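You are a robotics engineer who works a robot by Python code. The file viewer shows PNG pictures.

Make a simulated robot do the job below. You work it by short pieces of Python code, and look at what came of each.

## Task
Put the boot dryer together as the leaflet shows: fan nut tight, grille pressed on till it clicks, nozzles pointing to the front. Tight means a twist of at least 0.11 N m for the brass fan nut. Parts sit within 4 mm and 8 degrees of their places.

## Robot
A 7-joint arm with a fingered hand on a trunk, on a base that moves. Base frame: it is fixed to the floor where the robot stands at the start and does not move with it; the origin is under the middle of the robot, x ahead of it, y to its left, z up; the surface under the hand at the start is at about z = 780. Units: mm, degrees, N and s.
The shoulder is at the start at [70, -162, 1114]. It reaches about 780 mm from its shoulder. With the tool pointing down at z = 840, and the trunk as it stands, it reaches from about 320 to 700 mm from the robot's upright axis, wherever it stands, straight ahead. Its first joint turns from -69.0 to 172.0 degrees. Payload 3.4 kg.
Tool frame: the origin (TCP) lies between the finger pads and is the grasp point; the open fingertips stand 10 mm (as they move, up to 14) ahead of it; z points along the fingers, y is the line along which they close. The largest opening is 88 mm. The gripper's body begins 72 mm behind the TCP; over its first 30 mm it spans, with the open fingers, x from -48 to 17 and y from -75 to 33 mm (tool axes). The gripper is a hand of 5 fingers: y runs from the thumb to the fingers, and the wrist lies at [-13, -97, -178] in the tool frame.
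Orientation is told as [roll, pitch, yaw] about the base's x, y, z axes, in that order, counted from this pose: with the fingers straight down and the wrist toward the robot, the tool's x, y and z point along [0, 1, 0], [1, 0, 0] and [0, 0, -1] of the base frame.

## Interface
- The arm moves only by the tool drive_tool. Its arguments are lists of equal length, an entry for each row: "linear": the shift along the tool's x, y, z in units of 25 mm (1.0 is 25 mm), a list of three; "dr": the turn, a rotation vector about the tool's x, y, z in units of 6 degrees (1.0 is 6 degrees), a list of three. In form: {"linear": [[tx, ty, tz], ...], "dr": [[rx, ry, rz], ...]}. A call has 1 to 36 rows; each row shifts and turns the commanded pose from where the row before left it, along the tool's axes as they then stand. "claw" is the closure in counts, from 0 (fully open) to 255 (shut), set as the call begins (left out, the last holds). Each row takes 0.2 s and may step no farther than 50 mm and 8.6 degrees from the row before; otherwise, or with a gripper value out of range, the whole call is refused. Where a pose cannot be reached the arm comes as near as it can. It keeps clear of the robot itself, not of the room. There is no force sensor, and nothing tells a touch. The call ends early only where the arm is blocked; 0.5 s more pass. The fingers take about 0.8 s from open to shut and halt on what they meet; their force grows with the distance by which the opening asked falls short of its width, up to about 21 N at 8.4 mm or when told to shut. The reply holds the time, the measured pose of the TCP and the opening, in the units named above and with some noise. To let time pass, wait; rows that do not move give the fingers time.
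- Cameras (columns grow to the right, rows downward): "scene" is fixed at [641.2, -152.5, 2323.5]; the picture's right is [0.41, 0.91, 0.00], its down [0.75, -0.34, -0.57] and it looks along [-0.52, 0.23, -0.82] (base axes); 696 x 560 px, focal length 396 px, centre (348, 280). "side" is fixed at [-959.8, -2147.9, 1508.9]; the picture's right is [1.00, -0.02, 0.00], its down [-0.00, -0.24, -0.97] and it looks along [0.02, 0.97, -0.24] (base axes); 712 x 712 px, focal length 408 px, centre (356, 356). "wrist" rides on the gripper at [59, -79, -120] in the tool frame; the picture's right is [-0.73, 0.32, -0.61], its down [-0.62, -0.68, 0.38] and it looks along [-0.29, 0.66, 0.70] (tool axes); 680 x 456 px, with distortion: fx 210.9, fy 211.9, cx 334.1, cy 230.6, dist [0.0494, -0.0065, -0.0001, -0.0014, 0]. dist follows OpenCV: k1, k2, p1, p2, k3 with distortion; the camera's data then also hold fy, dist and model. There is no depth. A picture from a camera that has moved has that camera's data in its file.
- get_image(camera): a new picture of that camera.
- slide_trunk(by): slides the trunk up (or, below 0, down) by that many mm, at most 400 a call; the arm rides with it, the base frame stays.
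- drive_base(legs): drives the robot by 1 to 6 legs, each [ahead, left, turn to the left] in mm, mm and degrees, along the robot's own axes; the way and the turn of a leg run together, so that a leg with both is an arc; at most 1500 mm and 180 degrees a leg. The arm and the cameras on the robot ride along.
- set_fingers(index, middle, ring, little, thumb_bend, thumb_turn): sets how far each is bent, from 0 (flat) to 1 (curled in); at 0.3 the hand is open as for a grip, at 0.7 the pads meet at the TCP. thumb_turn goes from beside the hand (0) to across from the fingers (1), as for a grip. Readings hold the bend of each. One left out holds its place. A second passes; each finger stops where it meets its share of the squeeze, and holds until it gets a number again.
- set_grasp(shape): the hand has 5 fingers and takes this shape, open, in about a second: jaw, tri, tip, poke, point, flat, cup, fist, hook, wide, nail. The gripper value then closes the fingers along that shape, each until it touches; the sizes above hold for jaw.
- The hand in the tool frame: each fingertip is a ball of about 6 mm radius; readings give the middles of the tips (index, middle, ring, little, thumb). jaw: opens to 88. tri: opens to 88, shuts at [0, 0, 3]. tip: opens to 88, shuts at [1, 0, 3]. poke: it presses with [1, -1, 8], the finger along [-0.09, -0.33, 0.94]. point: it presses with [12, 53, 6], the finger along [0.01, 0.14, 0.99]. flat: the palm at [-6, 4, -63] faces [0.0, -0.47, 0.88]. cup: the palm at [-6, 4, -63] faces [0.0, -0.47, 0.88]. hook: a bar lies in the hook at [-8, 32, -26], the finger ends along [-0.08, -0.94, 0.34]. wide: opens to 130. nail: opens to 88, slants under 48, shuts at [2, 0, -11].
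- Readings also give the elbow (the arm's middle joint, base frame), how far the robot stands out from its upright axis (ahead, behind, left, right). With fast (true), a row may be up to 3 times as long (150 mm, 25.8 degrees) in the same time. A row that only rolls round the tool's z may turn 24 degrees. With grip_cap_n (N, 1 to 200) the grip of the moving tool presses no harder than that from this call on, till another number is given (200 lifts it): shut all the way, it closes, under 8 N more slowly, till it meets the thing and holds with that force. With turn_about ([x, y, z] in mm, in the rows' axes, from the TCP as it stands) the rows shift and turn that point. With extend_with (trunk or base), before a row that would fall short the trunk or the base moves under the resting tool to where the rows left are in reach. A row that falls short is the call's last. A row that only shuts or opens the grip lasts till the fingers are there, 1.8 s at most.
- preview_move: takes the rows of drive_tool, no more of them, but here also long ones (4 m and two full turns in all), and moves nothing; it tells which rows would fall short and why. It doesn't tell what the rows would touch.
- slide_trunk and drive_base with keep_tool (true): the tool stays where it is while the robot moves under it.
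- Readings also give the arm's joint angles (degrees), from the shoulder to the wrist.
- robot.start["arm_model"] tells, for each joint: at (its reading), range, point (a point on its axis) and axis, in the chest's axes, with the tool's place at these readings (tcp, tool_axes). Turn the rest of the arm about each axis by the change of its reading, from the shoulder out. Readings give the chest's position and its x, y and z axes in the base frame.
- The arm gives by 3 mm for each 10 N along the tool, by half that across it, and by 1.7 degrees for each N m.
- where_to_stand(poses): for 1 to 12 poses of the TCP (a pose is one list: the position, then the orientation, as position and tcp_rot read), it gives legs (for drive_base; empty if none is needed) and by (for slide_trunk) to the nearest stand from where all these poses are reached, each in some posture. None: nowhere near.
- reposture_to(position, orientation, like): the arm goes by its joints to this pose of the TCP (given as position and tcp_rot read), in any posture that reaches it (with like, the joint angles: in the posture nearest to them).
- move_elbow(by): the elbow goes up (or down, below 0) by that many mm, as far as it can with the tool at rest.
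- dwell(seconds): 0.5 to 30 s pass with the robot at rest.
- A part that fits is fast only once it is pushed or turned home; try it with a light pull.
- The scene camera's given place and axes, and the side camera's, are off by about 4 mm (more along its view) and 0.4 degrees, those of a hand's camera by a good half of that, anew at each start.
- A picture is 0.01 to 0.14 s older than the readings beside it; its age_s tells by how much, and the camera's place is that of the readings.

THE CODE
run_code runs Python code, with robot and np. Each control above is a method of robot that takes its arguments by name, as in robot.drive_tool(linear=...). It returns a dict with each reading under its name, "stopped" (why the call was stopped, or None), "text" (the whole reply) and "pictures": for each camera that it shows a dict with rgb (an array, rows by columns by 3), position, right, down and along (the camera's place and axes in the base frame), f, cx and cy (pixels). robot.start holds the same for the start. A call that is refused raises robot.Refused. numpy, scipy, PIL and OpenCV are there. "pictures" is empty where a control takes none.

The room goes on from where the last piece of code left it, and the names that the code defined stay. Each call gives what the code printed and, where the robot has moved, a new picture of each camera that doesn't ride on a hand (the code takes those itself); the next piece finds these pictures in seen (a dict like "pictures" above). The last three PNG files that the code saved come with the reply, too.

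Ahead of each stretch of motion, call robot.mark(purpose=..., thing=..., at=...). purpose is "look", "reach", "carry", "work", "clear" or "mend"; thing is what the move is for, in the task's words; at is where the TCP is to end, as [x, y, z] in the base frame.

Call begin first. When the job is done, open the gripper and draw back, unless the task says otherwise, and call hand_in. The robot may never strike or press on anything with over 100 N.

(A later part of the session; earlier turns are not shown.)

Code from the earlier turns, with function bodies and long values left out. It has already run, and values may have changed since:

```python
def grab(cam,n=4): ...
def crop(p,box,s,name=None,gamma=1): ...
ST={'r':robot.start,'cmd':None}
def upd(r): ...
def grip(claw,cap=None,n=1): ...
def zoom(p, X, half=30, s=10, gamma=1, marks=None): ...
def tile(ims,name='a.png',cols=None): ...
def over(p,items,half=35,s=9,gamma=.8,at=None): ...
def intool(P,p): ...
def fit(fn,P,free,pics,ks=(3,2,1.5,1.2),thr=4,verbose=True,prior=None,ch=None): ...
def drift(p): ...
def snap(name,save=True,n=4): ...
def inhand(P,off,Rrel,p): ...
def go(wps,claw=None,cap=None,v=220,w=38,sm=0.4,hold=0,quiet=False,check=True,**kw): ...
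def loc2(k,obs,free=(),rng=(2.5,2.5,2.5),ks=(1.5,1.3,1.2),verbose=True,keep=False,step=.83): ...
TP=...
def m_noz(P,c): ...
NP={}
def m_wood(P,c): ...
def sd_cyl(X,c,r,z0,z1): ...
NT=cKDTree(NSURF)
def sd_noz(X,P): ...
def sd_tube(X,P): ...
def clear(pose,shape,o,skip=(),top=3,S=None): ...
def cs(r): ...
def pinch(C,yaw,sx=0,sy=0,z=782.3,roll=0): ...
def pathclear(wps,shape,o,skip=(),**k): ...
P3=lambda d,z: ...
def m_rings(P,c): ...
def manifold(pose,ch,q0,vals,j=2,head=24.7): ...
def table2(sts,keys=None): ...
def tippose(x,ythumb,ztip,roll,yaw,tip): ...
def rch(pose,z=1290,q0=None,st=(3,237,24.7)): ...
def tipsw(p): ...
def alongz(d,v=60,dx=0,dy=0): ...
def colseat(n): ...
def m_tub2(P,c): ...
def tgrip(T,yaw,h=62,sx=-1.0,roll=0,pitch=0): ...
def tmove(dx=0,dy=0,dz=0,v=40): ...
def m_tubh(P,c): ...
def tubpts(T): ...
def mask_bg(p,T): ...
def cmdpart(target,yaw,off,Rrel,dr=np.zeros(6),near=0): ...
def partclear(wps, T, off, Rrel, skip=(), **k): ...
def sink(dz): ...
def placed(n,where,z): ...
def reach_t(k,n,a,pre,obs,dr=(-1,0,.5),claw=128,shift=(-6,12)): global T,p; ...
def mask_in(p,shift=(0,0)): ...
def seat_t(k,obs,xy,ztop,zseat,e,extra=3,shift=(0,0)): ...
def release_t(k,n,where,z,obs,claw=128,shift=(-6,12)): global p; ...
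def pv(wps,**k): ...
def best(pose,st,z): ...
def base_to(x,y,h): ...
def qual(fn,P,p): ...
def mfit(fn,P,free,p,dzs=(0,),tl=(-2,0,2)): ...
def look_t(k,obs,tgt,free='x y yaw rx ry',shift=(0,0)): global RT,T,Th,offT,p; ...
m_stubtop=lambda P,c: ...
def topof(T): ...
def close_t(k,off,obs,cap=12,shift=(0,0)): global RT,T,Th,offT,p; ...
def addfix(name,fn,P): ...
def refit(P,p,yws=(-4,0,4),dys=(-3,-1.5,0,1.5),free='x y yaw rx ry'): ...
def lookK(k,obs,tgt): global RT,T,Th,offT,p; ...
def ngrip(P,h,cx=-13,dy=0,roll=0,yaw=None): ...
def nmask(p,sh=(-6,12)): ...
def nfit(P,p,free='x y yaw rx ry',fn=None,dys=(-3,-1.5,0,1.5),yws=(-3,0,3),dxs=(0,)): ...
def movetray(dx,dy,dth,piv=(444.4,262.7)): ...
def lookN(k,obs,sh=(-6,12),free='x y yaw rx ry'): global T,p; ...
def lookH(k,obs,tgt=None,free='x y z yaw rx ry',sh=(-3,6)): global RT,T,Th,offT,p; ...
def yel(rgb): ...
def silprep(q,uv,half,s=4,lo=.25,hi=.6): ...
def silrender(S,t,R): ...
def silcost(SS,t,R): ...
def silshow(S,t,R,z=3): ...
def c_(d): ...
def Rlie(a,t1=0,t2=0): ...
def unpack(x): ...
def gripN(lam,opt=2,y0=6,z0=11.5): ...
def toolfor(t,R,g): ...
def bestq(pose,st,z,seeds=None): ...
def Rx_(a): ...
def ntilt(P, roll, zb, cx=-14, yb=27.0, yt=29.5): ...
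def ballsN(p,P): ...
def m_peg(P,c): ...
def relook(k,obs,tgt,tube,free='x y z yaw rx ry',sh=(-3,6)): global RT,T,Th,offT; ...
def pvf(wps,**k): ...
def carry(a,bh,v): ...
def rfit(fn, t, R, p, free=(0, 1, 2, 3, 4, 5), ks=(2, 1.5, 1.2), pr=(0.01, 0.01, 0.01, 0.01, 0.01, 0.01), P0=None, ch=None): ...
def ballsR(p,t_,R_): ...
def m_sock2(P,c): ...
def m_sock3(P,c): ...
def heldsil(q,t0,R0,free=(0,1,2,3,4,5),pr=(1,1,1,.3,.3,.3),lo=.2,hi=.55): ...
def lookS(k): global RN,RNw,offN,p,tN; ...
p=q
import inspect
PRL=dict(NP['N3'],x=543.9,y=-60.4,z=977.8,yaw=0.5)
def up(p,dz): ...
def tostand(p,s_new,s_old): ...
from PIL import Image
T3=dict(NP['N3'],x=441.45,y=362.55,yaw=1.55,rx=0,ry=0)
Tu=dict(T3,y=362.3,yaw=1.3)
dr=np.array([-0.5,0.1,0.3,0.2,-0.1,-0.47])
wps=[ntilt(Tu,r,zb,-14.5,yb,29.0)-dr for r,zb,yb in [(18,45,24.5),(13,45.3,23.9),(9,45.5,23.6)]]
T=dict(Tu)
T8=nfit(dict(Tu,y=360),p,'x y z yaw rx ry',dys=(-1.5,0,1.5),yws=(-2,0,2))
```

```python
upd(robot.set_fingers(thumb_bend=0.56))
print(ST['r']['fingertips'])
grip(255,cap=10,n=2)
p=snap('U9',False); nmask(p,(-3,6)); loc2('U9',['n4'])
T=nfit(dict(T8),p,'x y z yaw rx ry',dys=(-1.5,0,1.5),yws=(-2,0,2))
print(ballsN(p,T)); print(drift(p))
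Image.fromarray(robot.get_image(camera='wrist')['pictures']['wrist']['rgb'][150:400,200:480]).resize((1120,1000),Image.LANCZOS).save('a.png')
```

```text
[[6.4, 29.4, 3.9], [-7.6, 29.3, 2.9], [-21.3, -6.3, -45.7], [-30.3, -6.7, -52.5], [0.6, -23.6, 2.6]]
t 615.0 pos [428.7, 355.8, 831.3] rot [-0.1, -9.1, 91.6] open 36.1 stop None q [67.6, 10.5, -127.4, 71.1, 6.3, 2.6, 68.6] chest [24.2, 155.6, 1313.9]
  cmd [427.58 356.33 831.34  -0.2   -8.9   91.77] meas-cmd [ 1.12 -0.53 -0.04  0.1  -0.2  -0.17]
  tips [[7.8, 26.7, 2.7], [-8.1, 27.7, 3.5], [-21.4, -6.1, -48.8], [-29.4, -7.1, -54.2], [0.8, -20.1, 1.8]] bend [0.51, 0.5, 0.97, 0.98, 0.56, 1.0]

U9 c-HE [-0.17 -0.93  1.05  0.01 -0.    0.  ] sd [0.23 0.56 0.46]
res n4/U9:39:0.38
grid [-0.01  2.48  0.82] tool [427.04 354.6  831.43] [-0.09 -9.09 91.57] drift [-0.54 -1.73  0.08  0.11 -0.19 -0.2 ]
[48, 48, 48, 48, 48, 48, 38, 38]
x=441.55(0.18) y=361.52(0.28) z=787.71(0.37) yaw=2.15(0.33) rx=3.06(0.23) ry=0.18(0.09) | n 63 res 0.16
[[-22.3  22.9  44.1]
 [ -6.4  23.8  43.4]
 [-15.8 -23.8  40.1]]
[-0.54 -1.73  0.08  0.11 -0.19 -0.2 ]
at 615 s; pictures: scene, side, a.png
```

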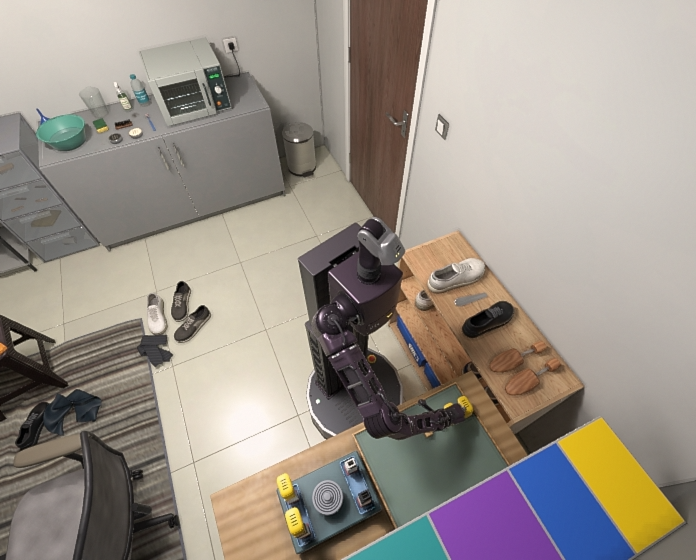

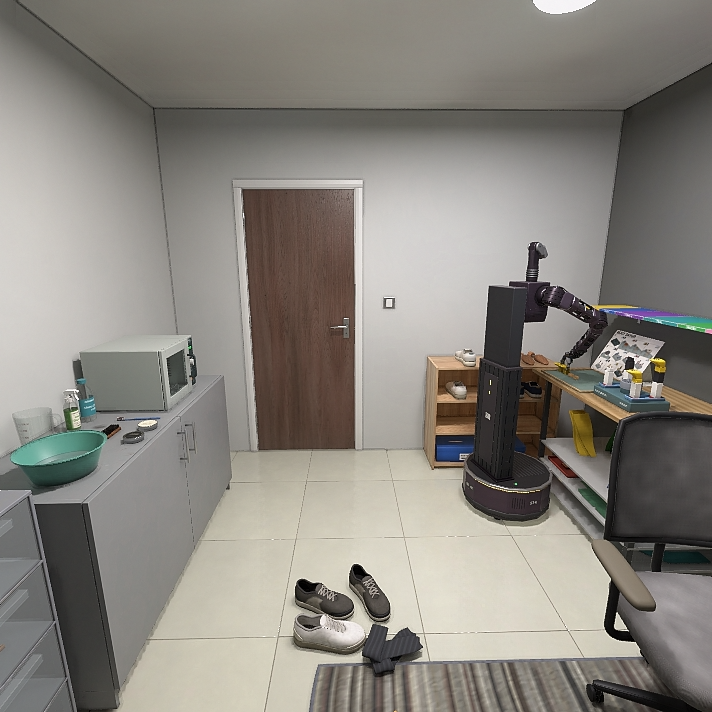

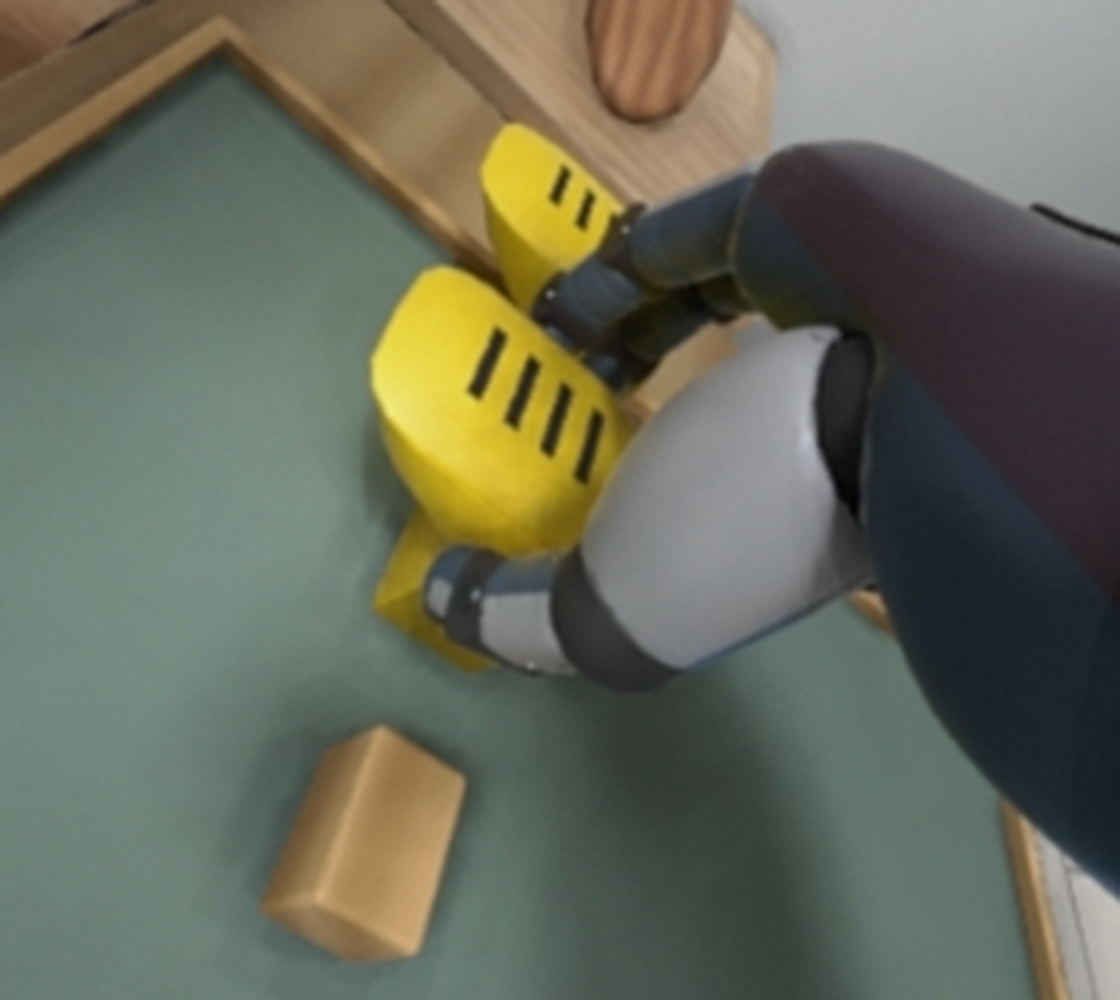

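```python
Th=dict(T); offT,RT=intool(T,p)
print(offT,RT)
tgtFL=np.array(topof(TP['W1'])); print(tgtFL)
robot.mark(purpose='carry',thing='nozzle',at=[426,-66,968])
sink(-32)
print(ST['r']['fingertips'])
lookH('U10',['n4'])
print(ballsN(p,T))
Image.fromarray(robot.get_image(camera='wrist')['pictures']['wrist']['rgb'][150:400,200:480]).resize((1120,1000),Image.LANCZOS).save('a.png')
```

```text
[-14.62  -0.46  44.22] [[-1.    0.01 -0.  ]
 [ 0.01  0.99  0.1 ]
 [ 0.    0.1  -0.99]]
[440.  -59.6 941.4]
t 616.1 pos [428.7, 356.9, 863.8] rot [-0.1, -8.9, 91.6] open 35.9 stop None q [68.2, 10.7, -127.7, 71.9, 3.4, 2.1, 71.9] chest [24.8, 153.8, 1343.1]
  cmd [427.58 356.33 863.34  -0.2   -8.9   91.77] meas-cmd [ 1.12  0.57  0.46  0.1  -0.   -0.17]
[[7.8, 26.7, 2.7], [-8.1, 27.7, 3.5], [-21.1, -4.6, -55.4], [-30.7, -3.9, -59.3], [0.8, -20.1, 1.8]]

U10 c-HE [ 0.93 -0.51  0.74  0.01  0.   -0.01] sd [0.24 0.53 0.52]
res n4/U10:26:0.18
grid [0.82 1.65 0.82] tool [427.16 355.64 863.63] [-0.11 -8.96 91.53] drift [-0.42 -0.69  0.29  0.09 -0.06 -0.24]
[44, 44, 44, 44, 44, 44, 44, 44]
x=440.14(0.24) y=362.37(0.32) z=819.74(0.49) yaw=2.48(0.45) rx=3.40(0.30) ry=1.99(0.13) | n 59 res 0.19
off [-13.07  -0.53  44.38] chg [ 1.55 -0.07  0.16]
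[[-22.1  23.4  43.3]
 [ -6.1  24.3  43.2]
 [-15.6 -23.3  40. ]]
at 616 s; pictures: scene, side, a.png
```

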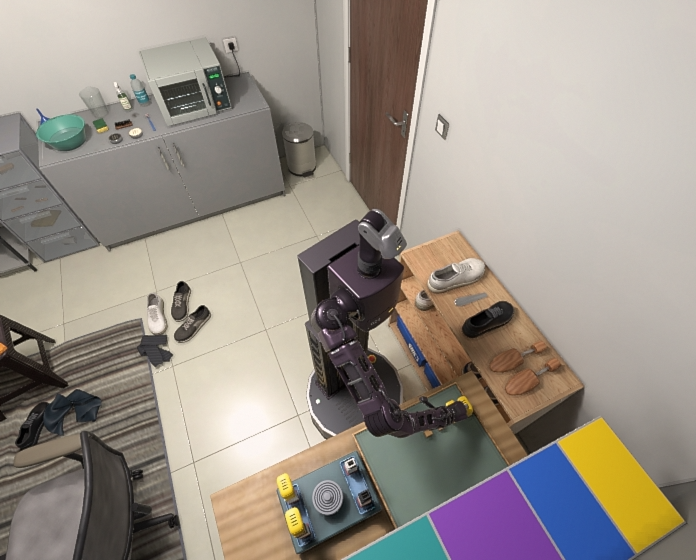

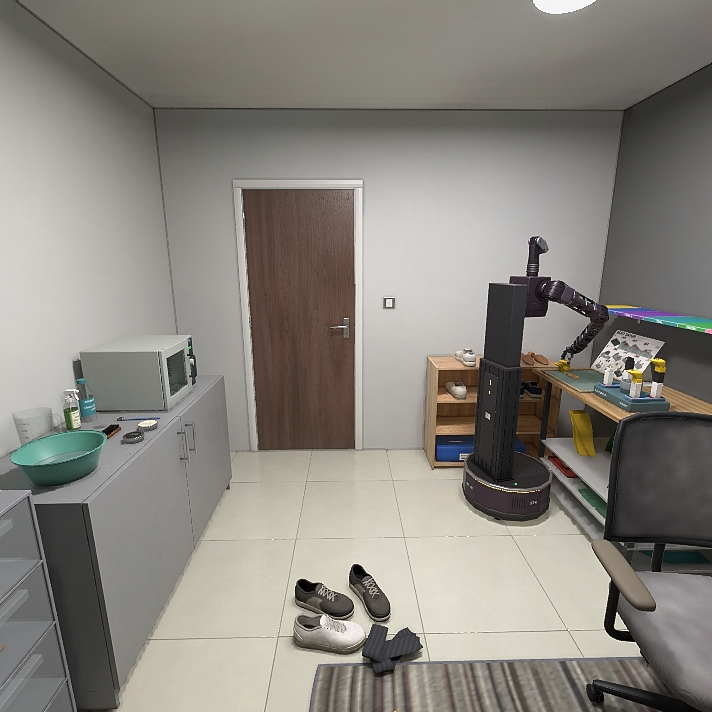

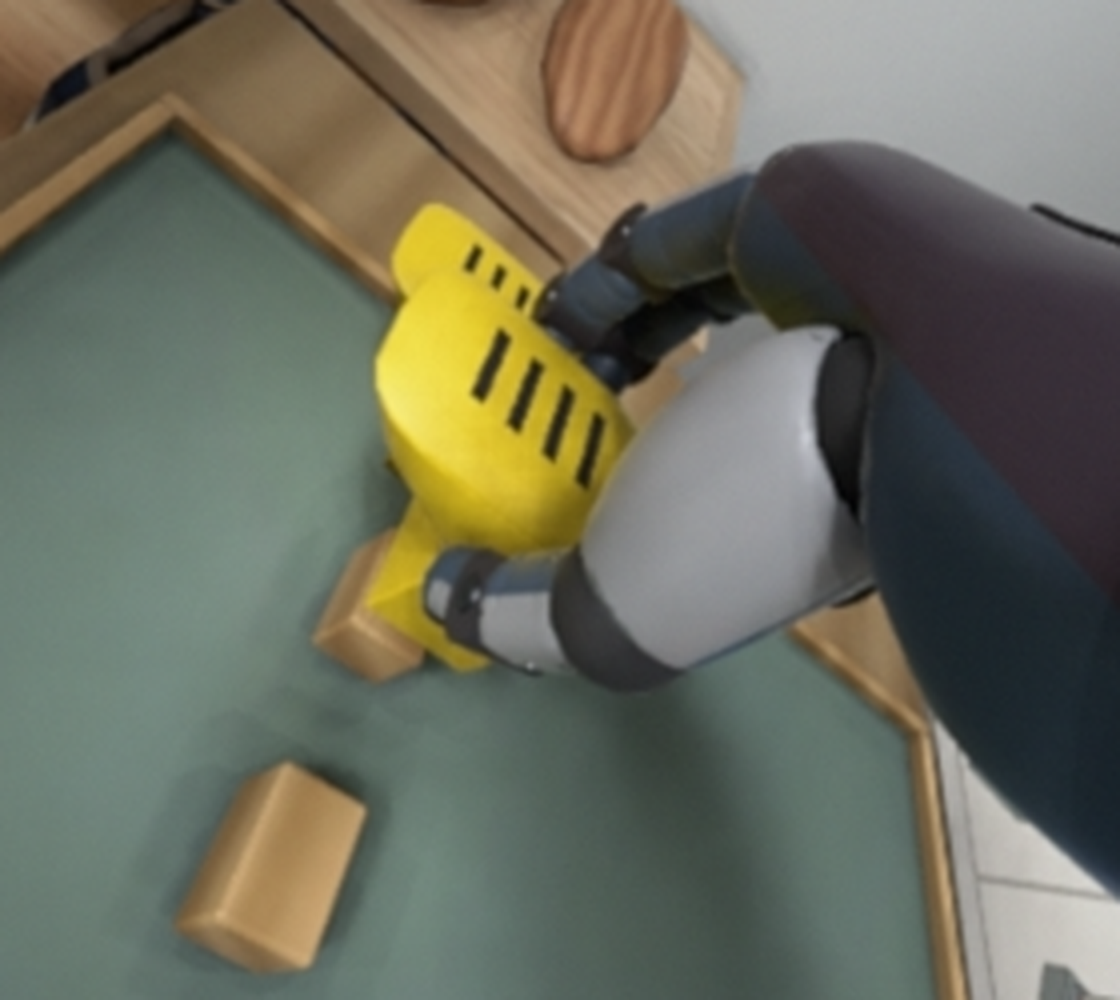

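```python
dr=np.array([-0.4,-0.3,0.3,0.1,-0.1,-0.25])
hv=cmdpart([*tgtFL[:2],tgtFL[2]+8],0,offT,RT,dr,near=90); print(hv)
c=ST['cmd'].copy()
wps=[np.r_[c[0],c[1]-25,c[2]+40,c[3:]], np.r_[c[0]-2,150,985,(c[3:]+hv[3:])/2], np.r_[hv[0],hv[1]+45,hv[2]+28,hv[3:]], up(hv,16), hv]
print(pvf(wps))
pathclear(wps,'tri',36,skip=('N3',))
partclear(wps,dict(T,hull=NT.data[::9]),offT,RT,skip=('N3',))
```

```text
[425.74 -62.82 992.84  -2.11  -5.41  89.6 ]
13 rows every row is in reach
  N4 24.6 hand@[ 6. 24.  3.] pose [428. 354. 867.  -0.  -9.  92.]
  W1 42.5 hand@[  0. -24.   2.] pose [426. -63. 993.  -2.  -5.  90.]
  K2 154.1 hand@[ -13.  -85. -163.] pose [426. 148. 983.  -1.  -7.  91.]
  wood 170.3 hand@[  0. -24.   2.] pose [426. 228. 950.  -1.  -8.  91.]
  part: W1 8.7 @[426. -63. 993.] | N4 19.7 @[428. 355. 866.] | K2 76.0 @[ 426.  -46. 1007.] | grille 77.0 @[426. -63. 993.]
at 616 s; pictures: scene, side
```

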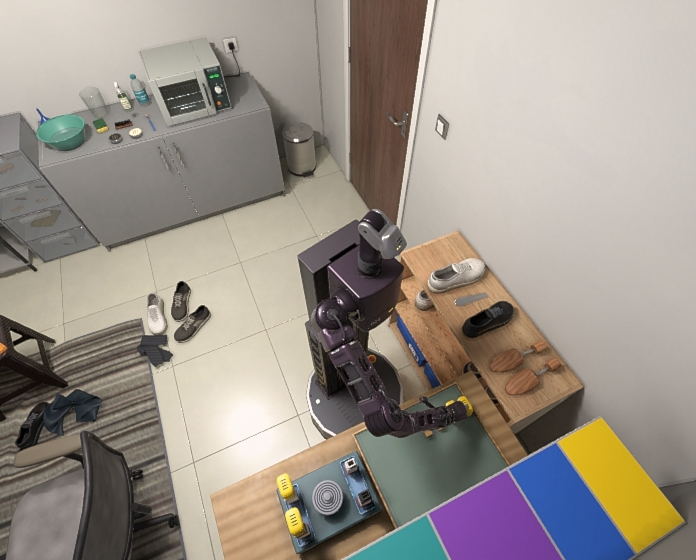

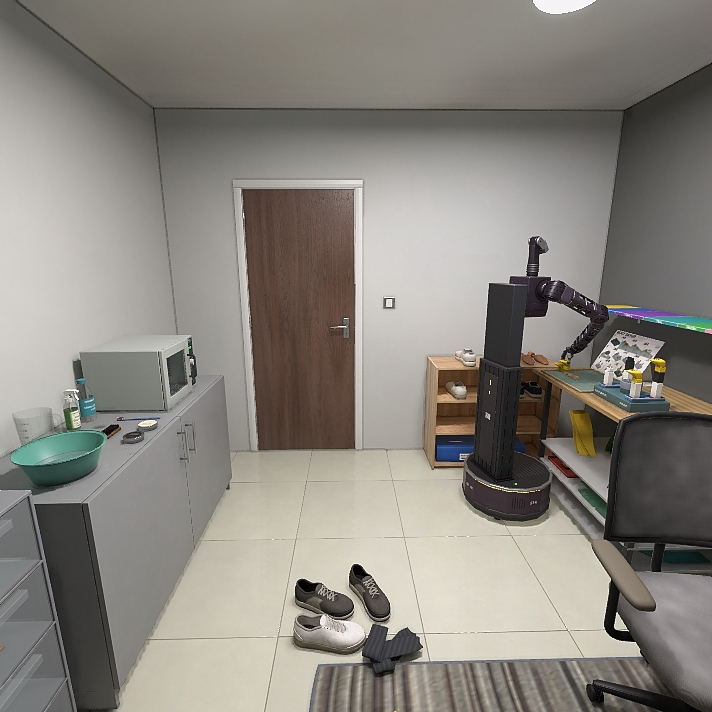

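```python
robot.mark(purpose='carry',thing='nozzle',at=[float(v) for v in hv[:3]])
go(wps,v=170)
print(ST['r']['fingertips'])
lookH('U11',['w1s','grR','k2s'],tgtFL)
print(ballsN(p,T))
Image.fromarray(robot.get_image(camera='wrist')['pictures']['wrist']['rgb']).resize((1360,912),Image.LANCZOS).save('a.png')
```

```text
t 620.7 pos [425.7, -62.9, 992.1] rot [-2.2, -5.5, 89.6] open 35.9 stop None q [99.7, 86.1, -139.3, 104.0, -41.5, 37.8, 81.5] chest [23.7, 151.4, 1342.4]
  cmd [425.74 -62.82 992.84  -2.11  -5.41  89.6 ] meas-cmd [-0.04 -0.08 -0.74 -0.09 -0.09 -0.  ]
[[7.8, 26.7, 2.7], [-8.0, 26.5, 4.0], [-21.1, -4.6, -55.4], [-30.7, -3.9, -59.3], [0.8, -20.1, 1.8]]

U11 c-HE [-0.03 -0.1   0.68  0.02  0.01 -0.02] sd [0.14 0.12 0.19]
res w1s/U11:103:0.33 grR/U11:107:0.19 k2s/U11:129:0.47
grid [-0.01 -0.01  0.82] tool [425.04 -63.62 991.68] [-2.23 -5.52 89.58] drift [-0.7  -0.79 -1.16 -0.12 -0.11 -0.02]
[45, 45, 45, 45, 45, 45, 45, 45]
x=440.36(0.18) y=-59.77(0.19) z=947.85(0.35) yaw=0.19(0.30) rx=0.02(0.19) ry=-0.18(0.08) | n 57 res 0.13
off [-13.58  -0.27  44.56] chg [-0.5   0.25  0.19]
ERR [ 0.36 -0.17  6.46] yaw 0.19 rx 0.02 ry -0.18
[[-22.6  23.2  43.5]
 [ -6.8  22.9  42.7]
 [-16.2 -23.6  40.1]]
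at 621 s; pictures: scene, side, a.png
```

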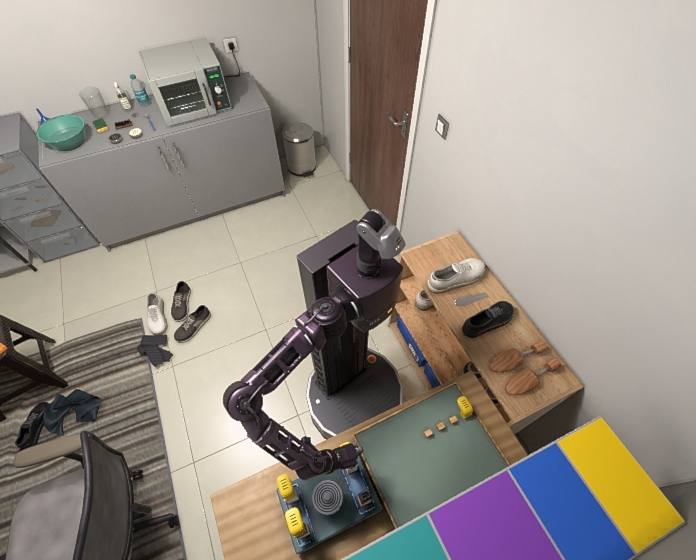

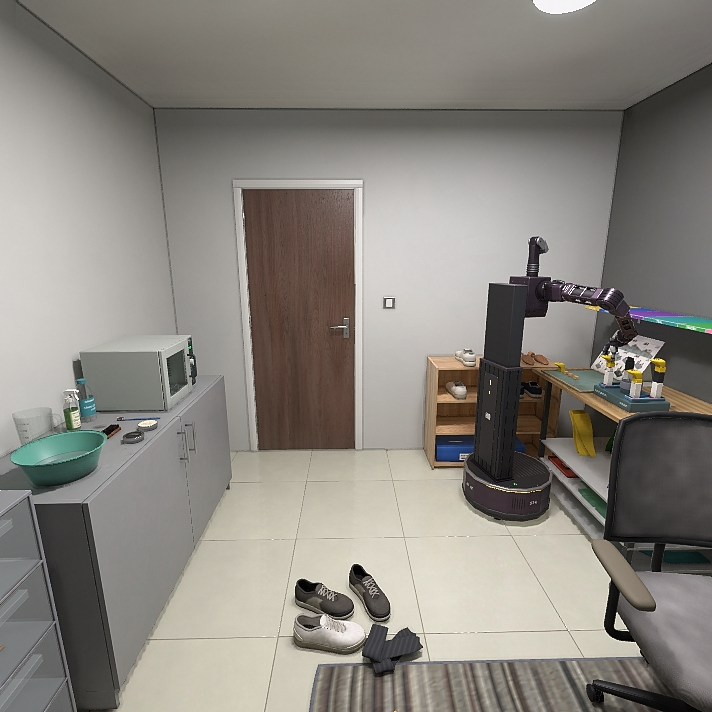

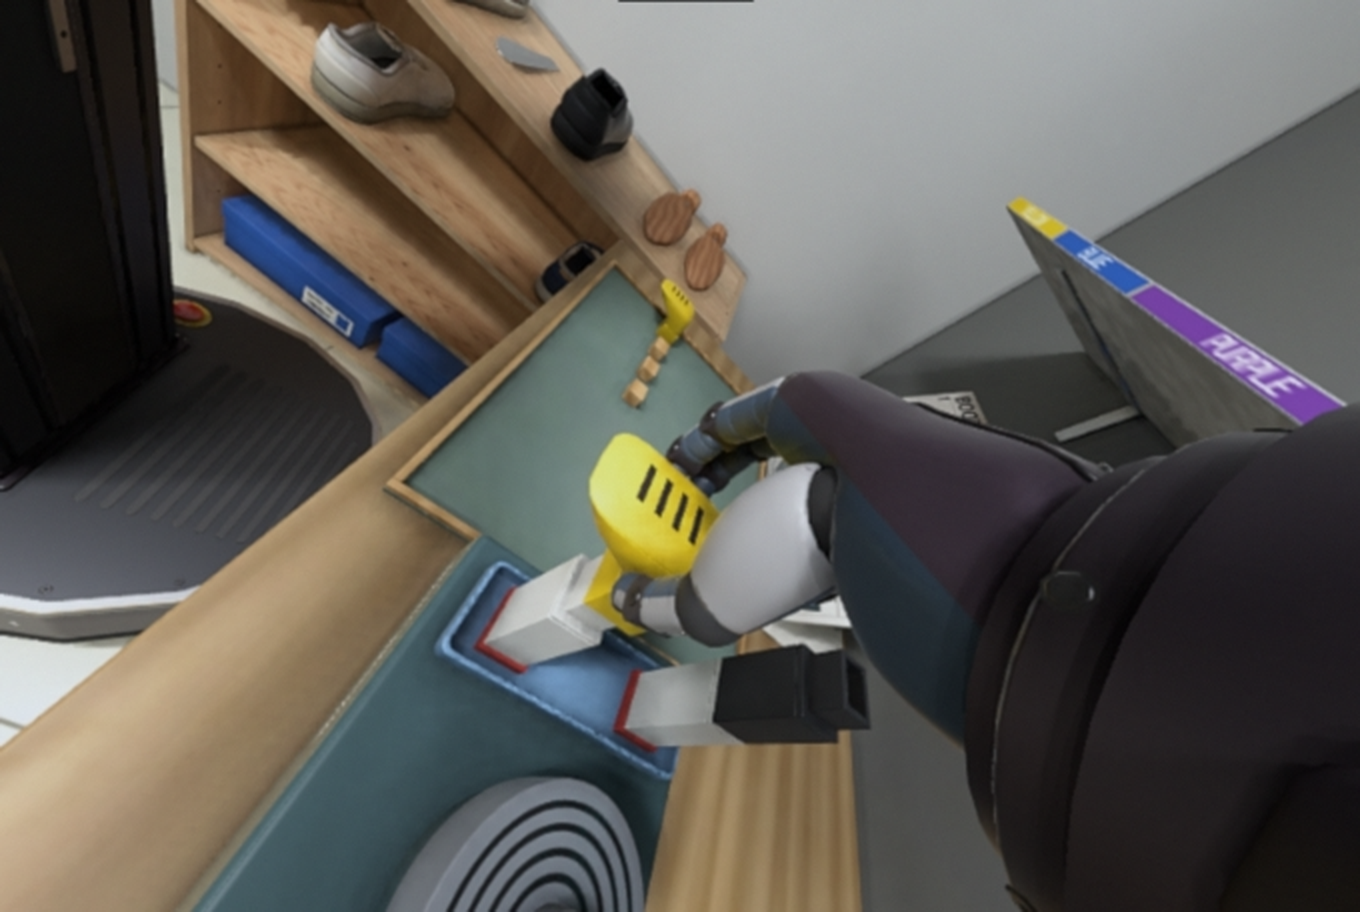

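```python
sink(12)
lookH('U12',['w1s','grR','k2s'],tgtFL)
print(ST['r']['fingertips'])
```

```text
t 621.5 pos [426.0, -62.5, 980.3] rot [-2.2, -5.5, 89.6] open 35.8 stop None q [99.1, 85.8, -139.0, 103.9, -41.1, 37.3, 81.1] chest [23.7, 151.5, 1332.4]
  cmd [425.74 -62.82 980.84  -2.11  -5.41  89.6 ] meas-cmd [ 0.26  0.32 -0.54 -0.09 -0.09 -0.  ]

U12 c-HE [ 0.04 -0.63  0.77  0.02  0.02 -0.01] sd [0.14 0.12 0.2 ]
res w1s/U12:93:0.36 grR/U12:96:0.21 k2s/U12:105:0.47
grid [ 0.82  0.82 -0.01] tool [425.43 -62.88 979.97] [-2.24 -5.57 89.59] drift [-0.31 -0.06 -0.87 -0.13 -0.17 -0.02]
[49, 49, 49, 48, 47, 47, 47, 47]
x=440.86(0.16) y=-58.88(0.18) z=936.36(0.32) yaw=0.45(0.26) rx=0.39(0.18) ry=-0.51(0.07) | n 62 res 0.13
off [-13.68  -0.15  44.37] chg [-0.1   0.13 -0.19]
ERR [ 0.86  0.72 -5.04] yaw 0.45 rx 0.39 ry -0.51
[[8.2, 26.2, 2.8], [-7.2, 27.2, 3.1], [-20.9, -3.9, -55.5], [-31.2, -3.7, -59.2], [1.2, -20.4, 2.9]]
at 622 s; pictures: scene, side
```

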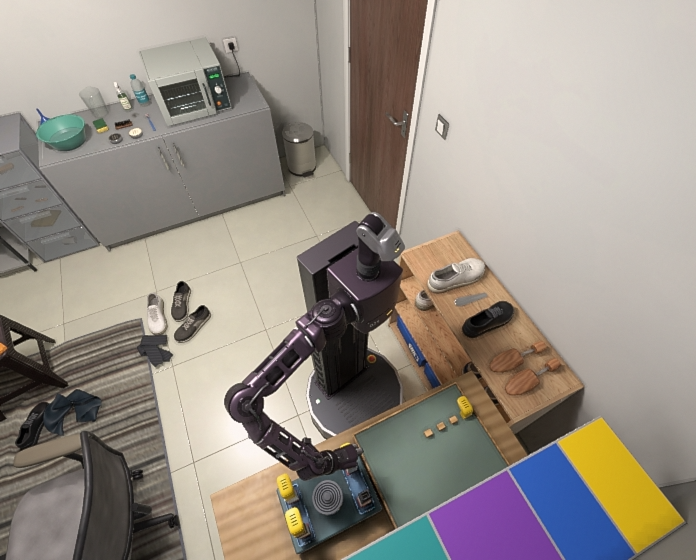

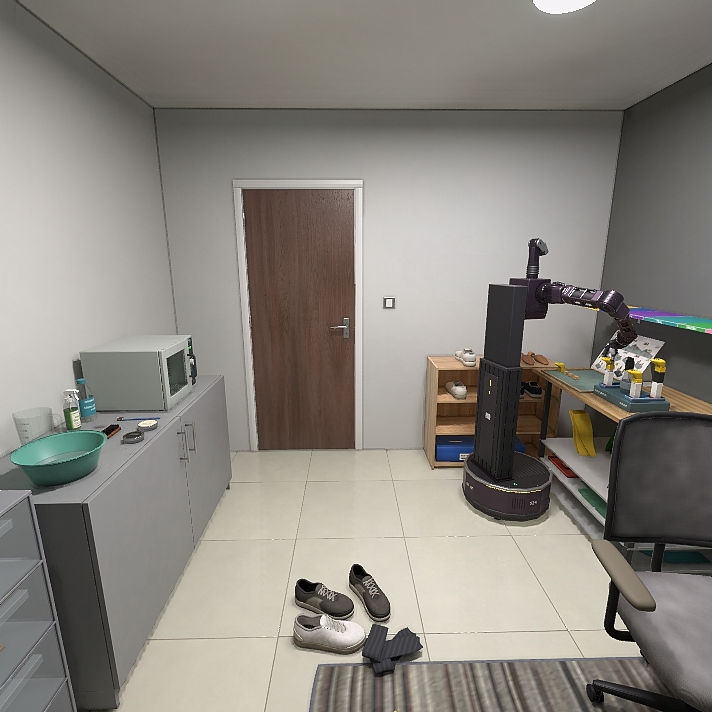

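```python
robot.mark(purpose='work',thing='nozzle',at=[426,-63,967])
sink(12.5+2.3)
lookH('U13',['w1s','grR','k2s'],tgtFL)
print(ST['r']['fingertips'])
Image.fromarray(robot.get_image(camera='wrist')['pictures']['wrist']['rgb'][200:380,230:430]).resize((1200,1080),Image.LANCZOS).save('a.png')
```

```text
t 622.4 pos [425.0, -62.4, 967.0] rot [-2.3, -5.6, 89.6] open 36.4 stop None q [99.4, 86.4, -138.4, 104.1, -42.0, 38.2, 82.1] chest [23.6, 151.5, 1315.7]
  cmd [425.74 -62.82 966.04  -2.11  -5.41  89.6 ] meas-cmd [-0.74  0.42  0.96 -0.19 -0.19 -0.  ]

U13 c-HE [ 0.53 -0.55 -0.18  0.01  0.02  0.01] sd [0.15 0.11 0.24]
res w1s/U13:86:0.29 grR/U13:92:0.17 k2s/U13:78:0.44
grid [ 0.82  0.82 -0.01] tool [424.73 -63.29 967.82] [-2.31 -5.62 89.58] drift [-1.   -0.47  1.78 -0.2  -0.22 -0.03]
[42, 42, 42, 42, 42, 42, 42, 36]
x=440.01(0.18) y=-59.47(0.21) z=925.00(0.36) yaw=0.19(0.27) rx=-0.05(0.20) ry=-0.28(0.07) | n 52 res 0.12
off [-13.51  -0.29  43.58] chg [ 0.17 -0.14 -0.79]
ERR [  0.01   0.13 -16.4 ] yaw 0.19 rx -0.05 ry -0.28
[[8.2, 26.2, 2.8], [-7.2, 27.2, 3.1], [-20.9, -3.9, -55.5], [-31.2, -3.7, -59.2], [0.3, -18.8, 1.9]]
at 622 s; pictures: scene, side, a.png
```

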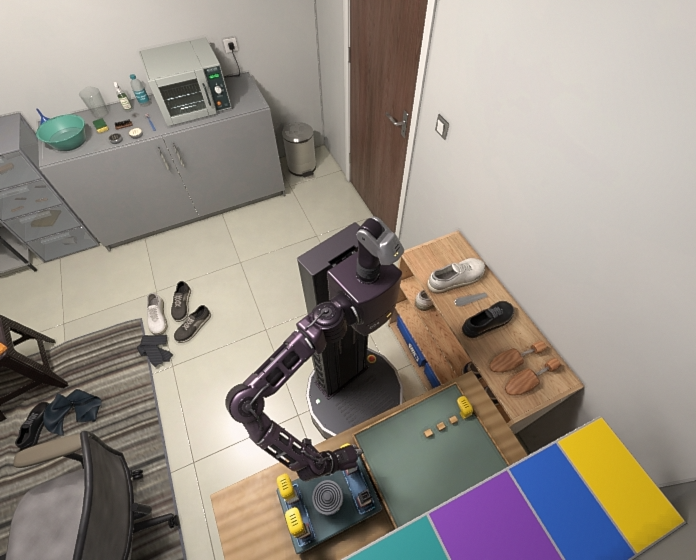

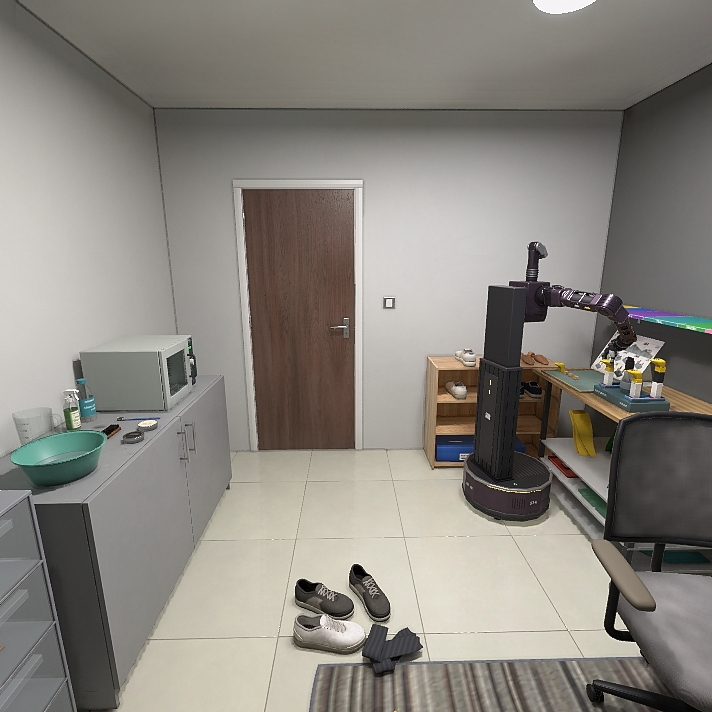

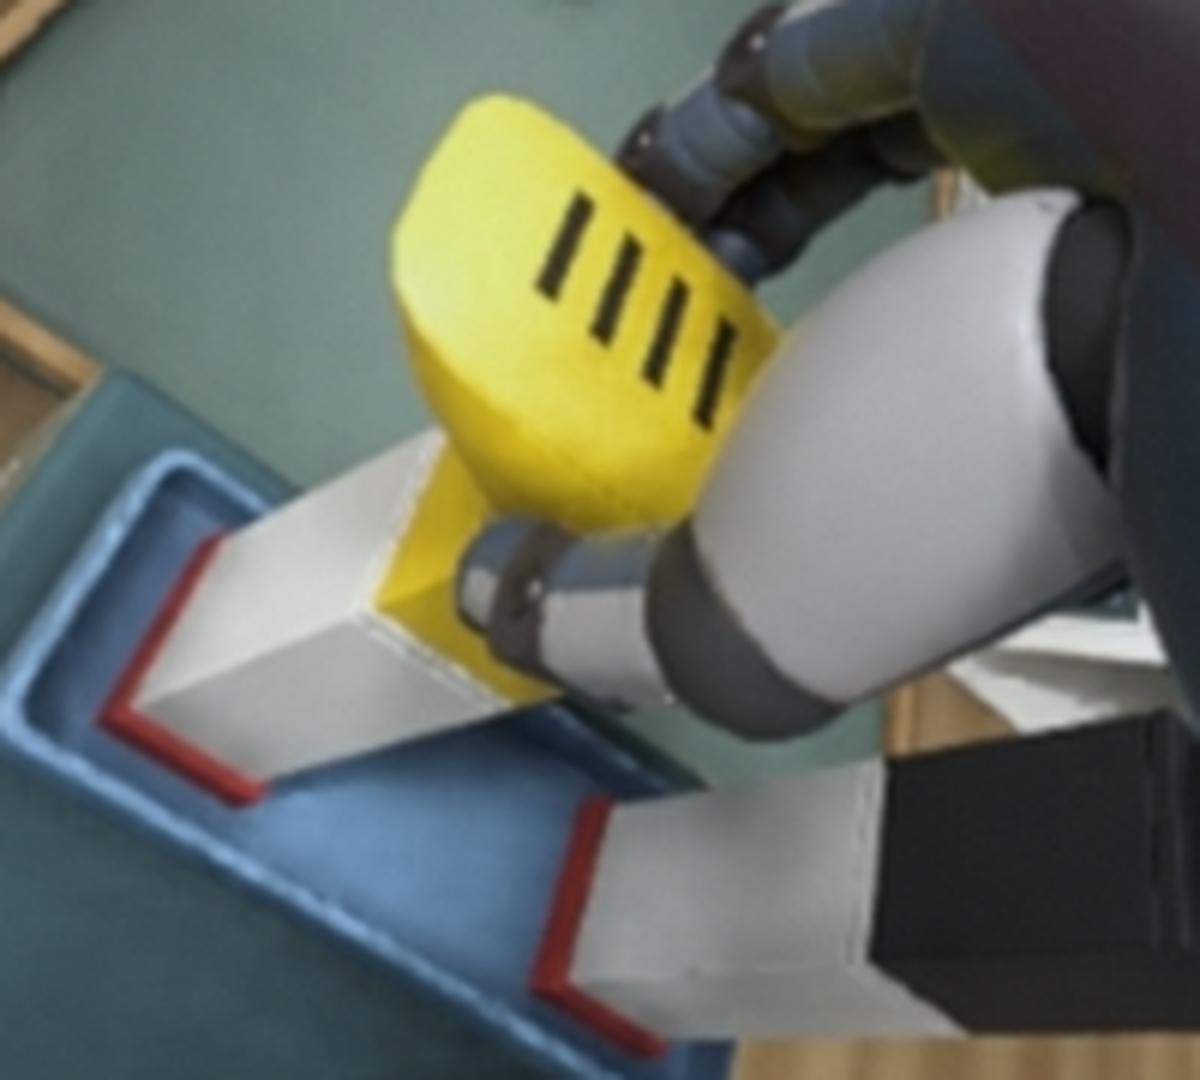

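```python
for ch in ['yb',None]:
    Tq=fit(m_noz,dict(T),'x y z yaw rx ry',[p],ks=(1.5,1.2,1.2),ch=ch)
print(TP['W1']['z']+TP['W1']['h'])
zs=TP['W1']['z']+TP['W1']['h']
def rect(x,y,z,sx,sy):
    c=np.array([[-1,-1],[1,-1],[1,1],[-1,1],[-1,-1]])*[sx/2,sy/2]
    return np.vstack([np.c_[np.linspace(c[i],c[i+1],12)+[x,y],np.full(12,z)] for i in range(4)])
im=zoom(p,np.array([430,-72,zs]),half=22,s=20,marks=rect(440,-59.6,zs,26.8,32.8))
print(type(im))
tile([im,zoom(p,np.array([430,-72,zs]),half=22,s=20)])
```

```text
x=440.13(0.27) y=-59.42(0.29) z=924.91(0.55) yaw=-0.35(0.46) rx=-0.25(0.28) ry=-0.30(0.11) | n 50 res 0.16
x=440.01(0.18) y=-59.47(0.21) z=925.00(0.36) yaw=0.19(0.27) rx=-0.05(0.20) ry=-0.28(0.07) | n 52 res 0.12
923.8
<class 'numpy.ndarray'>
at 622 s; pictures: a.png
```

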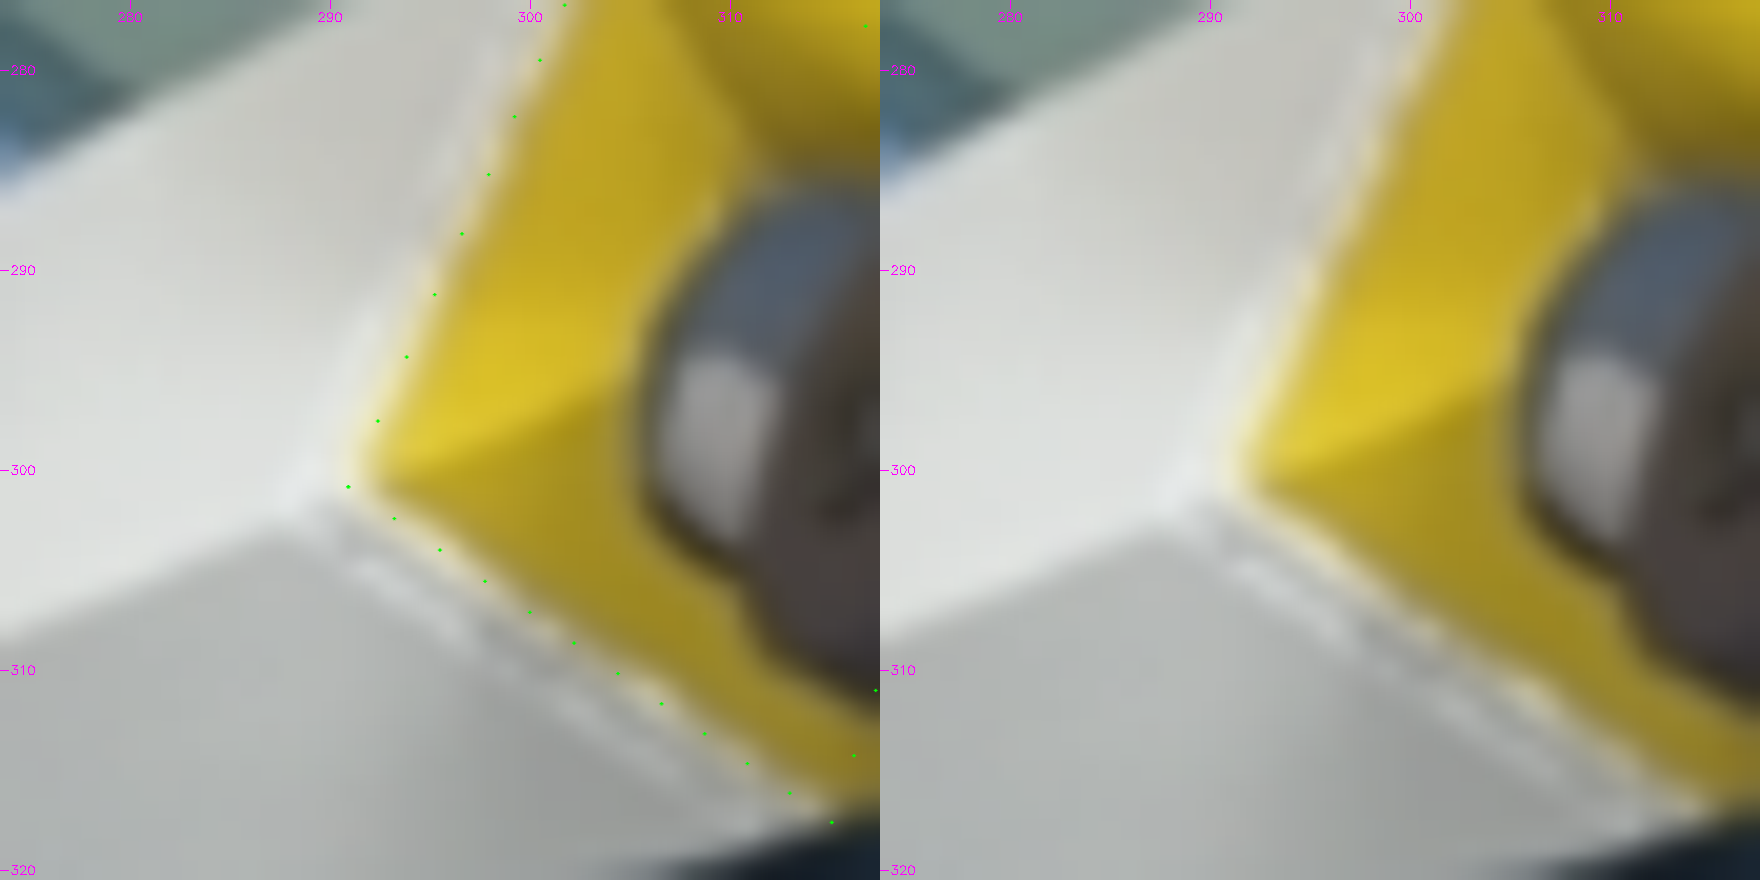

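```python
sink(2.2)
lookH('U14',['w1s','grR','k2s'],tgtFL)
Tq=fit(m_noz,dict(T),'x y z yaw rx ry',[p],ks=(1.5,1.2,1.2),ch='yb')
print(ST['r']['fingertips'])
tile([zoom(p,np.array([430,-72,zs]),half=22,s=20,marks=rect(440,-59.6,zs,26.8,32.8)),zoom(p,np.array([430,-72,zs]),half=22,s=20)])
```

```text
t 623.1 pos [425.7, -61.6, 964.8] rot [-2.2, -5.5, 89.6] open 35.4 stop None q [98.8, 85.9, -138.6, 103.9, -41.2, 37.5, 81.3] chest [22.4, 152.1, 1314.9]
  cmd [425.74 -62.82 963.84  -2.11  -5.41  89.6 ] meas-cmd [-0.04  1.22  0.96 -0.09 -0.09 -0.  ]

U14 c-HE [ 0.45 -1.21  0.64  0.02  0.02  0.02] sd [0.15 0.11 0.24]
res w1s/U14:86:0.29 grR/U14:89:0.19 k2s/U14:74:0.36
grid [-0.01  0.82  1.65] tool [424.69 -62.94 964.58] [-2.23 -5.57 89.54] drift [-1.05 -0.12  0.74 -0.12 -0.17 -0.07]
[20, 18, 18, 18, 18, 17, 15, 14]
x=441.48(0.36) y=-61.90(0.42) z=923.25(0.79) yaw=0.06(0.56) rx=0.23(0.68) ry=-2.58(0.16) | n 38 res 0.17
off [-15.17  -2.84  41.87] chg [-1.66 -2.56 -1.71]
ERR [  1.48  -2.3  -18.15] yaw 0.06 rx 0.23 ry -2.58
x=441.56(0.14) y=-61.03(0.30) z=923.30(0.29) yaw=-2.24(0.16) rx=-5.06(0.19) ry=-2.68(0.06) | n 28 res 0.06
[[7.3, 26.5, 3.2], [-6.9, 25.4, 1.7], [-20.9, -3.9, -55.5], [-31.2, -3.7, -59.2], [-0.3, -19.5, 1.6]]
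at 623 s; pictures: scene, side, a.png
```

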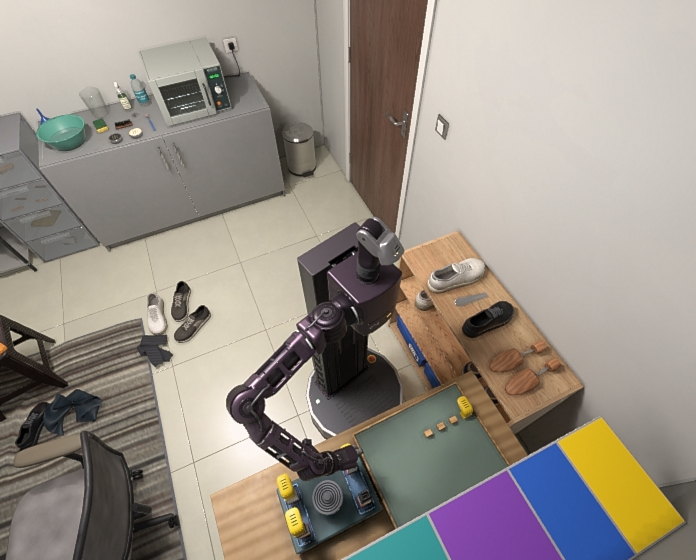

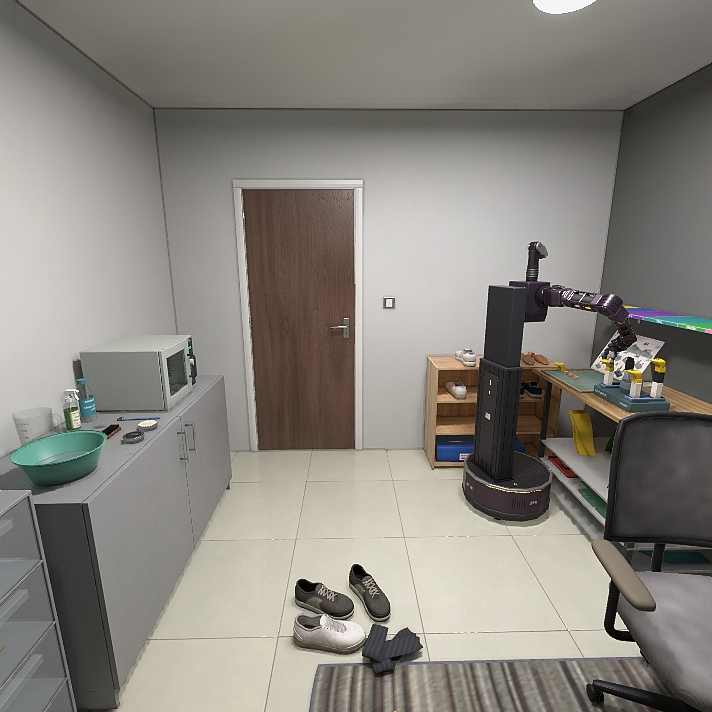

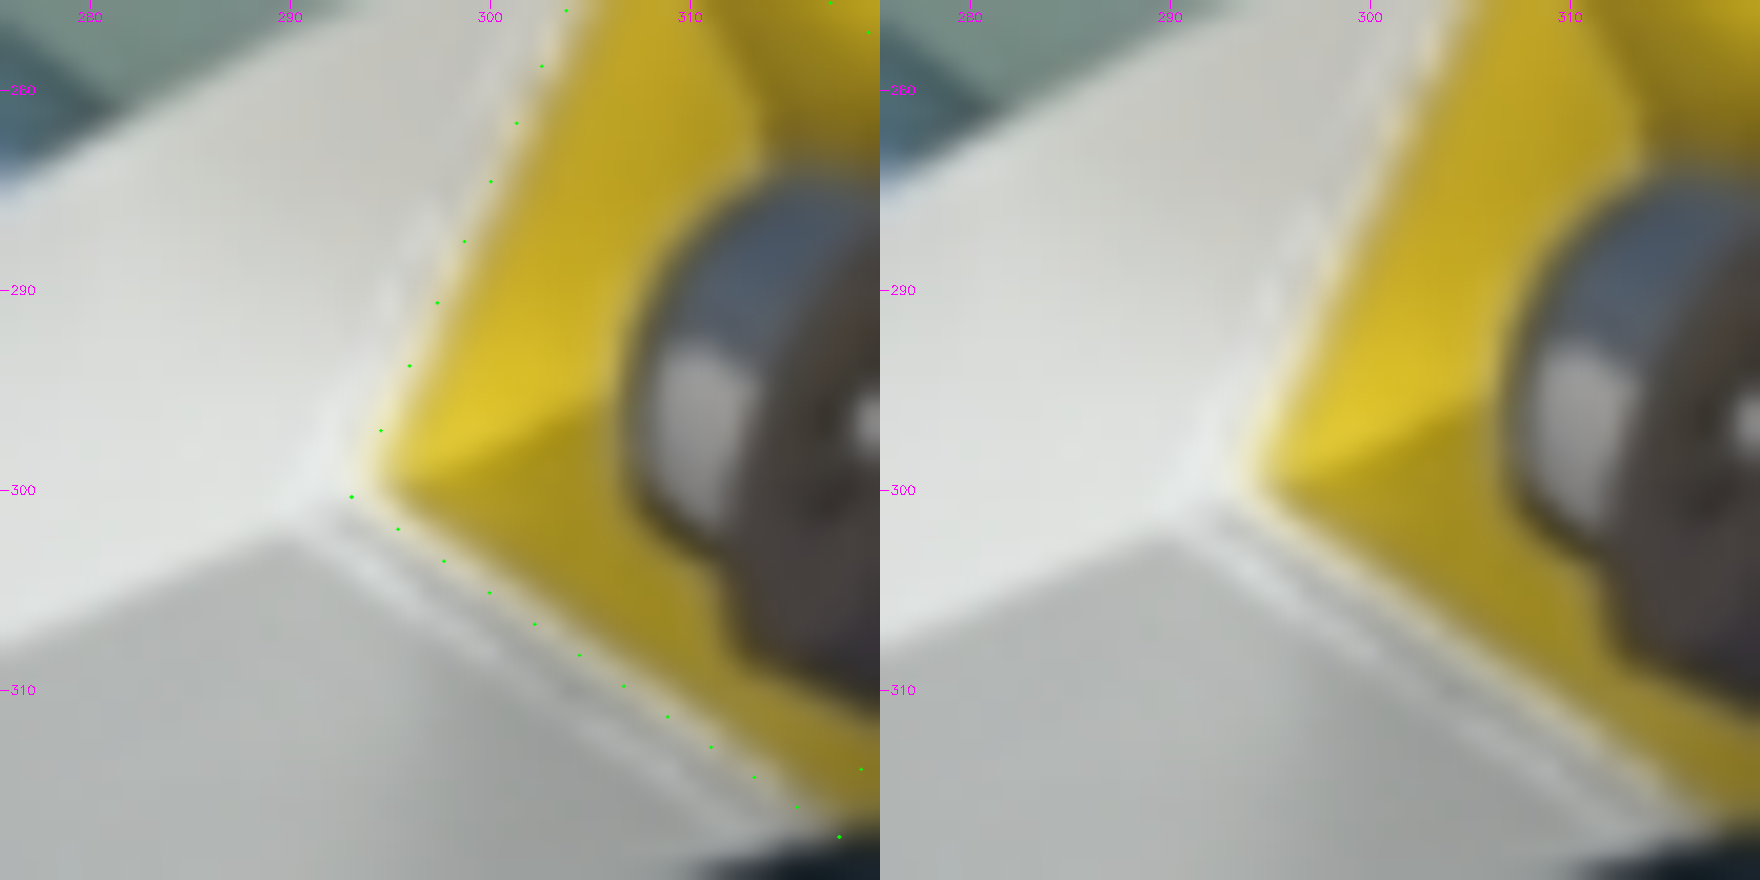

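```python
N3tray=dict(NP['N3'])
NP['N3']=dict(NP['N3'],x=440.0,y=-59.5,z=924.0,yaw=0.0)
N4=dict(NP['N4'],yaw=1.3)
g4=ntilt(N4,6,43.7,-14.5,23.4,23.4); print(g4)
c=ST['cmd'].copy()
h4=up(g4,36)-dr
wps=[np.r_[c[0],c[1]+1,c[2]+22,c[3:]],np.r_[c[0],c[1]+8,c[2]+45,c[3:]],np.r_[426,120,1000,-1,-6,90.5],np.r_[h4[0],h4[1]-35,h4[2]+35,h4[3:]],h4]
print(pvf(wps))
pathclear(wps,'tri',55)
print(clear(c,'tri',55))
print(clear(g4,'tri',55))
st=ST['r']['robot x, y, heading']
print(best(g4,st,1280),best(h4,st,1315),best(ntilt(PRL,6,43.7,-14.5,23.4,23.4),st,1300))
```

```text
[425.72 416.25 831.96   0.    -6.    91.3 ]
15 rows every row is in reach
  N3 1.8 hand@[  0. -34.   2.] pose [426. -53. 989.  -2.  -5.  90.]
  N4 17.0 hand@[  0. -34.   2.] pose [426. 417. 868.  -0.  -6.  92.]
[(np.float64(4.397361876717538), 'N3', array([ 6. , 33.5,  3.3])), (np.float64(22.723696161148446), 'W1', array([  0. , -33.5,   2.5])), (np.float64(64.15544714935513), 'K2', array([-38.,  20., -36.]))]
[(np.float64(6.90084638772481), 'N4', array([  0. , -33.5,   2.5])), (np.float64(32.43347143934506), 'wood', array([ 6. , 33.5,  3.3])), (np.float64(250.73907116336056), 'leaflet', array([-38.,  20., -36.]))]
    m31(2) q4  67 ez 1104     m30(2) q4  66 ez 1139     m20(6) q4  81 ez 1282
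at 623 s; pictures: scene, side
```

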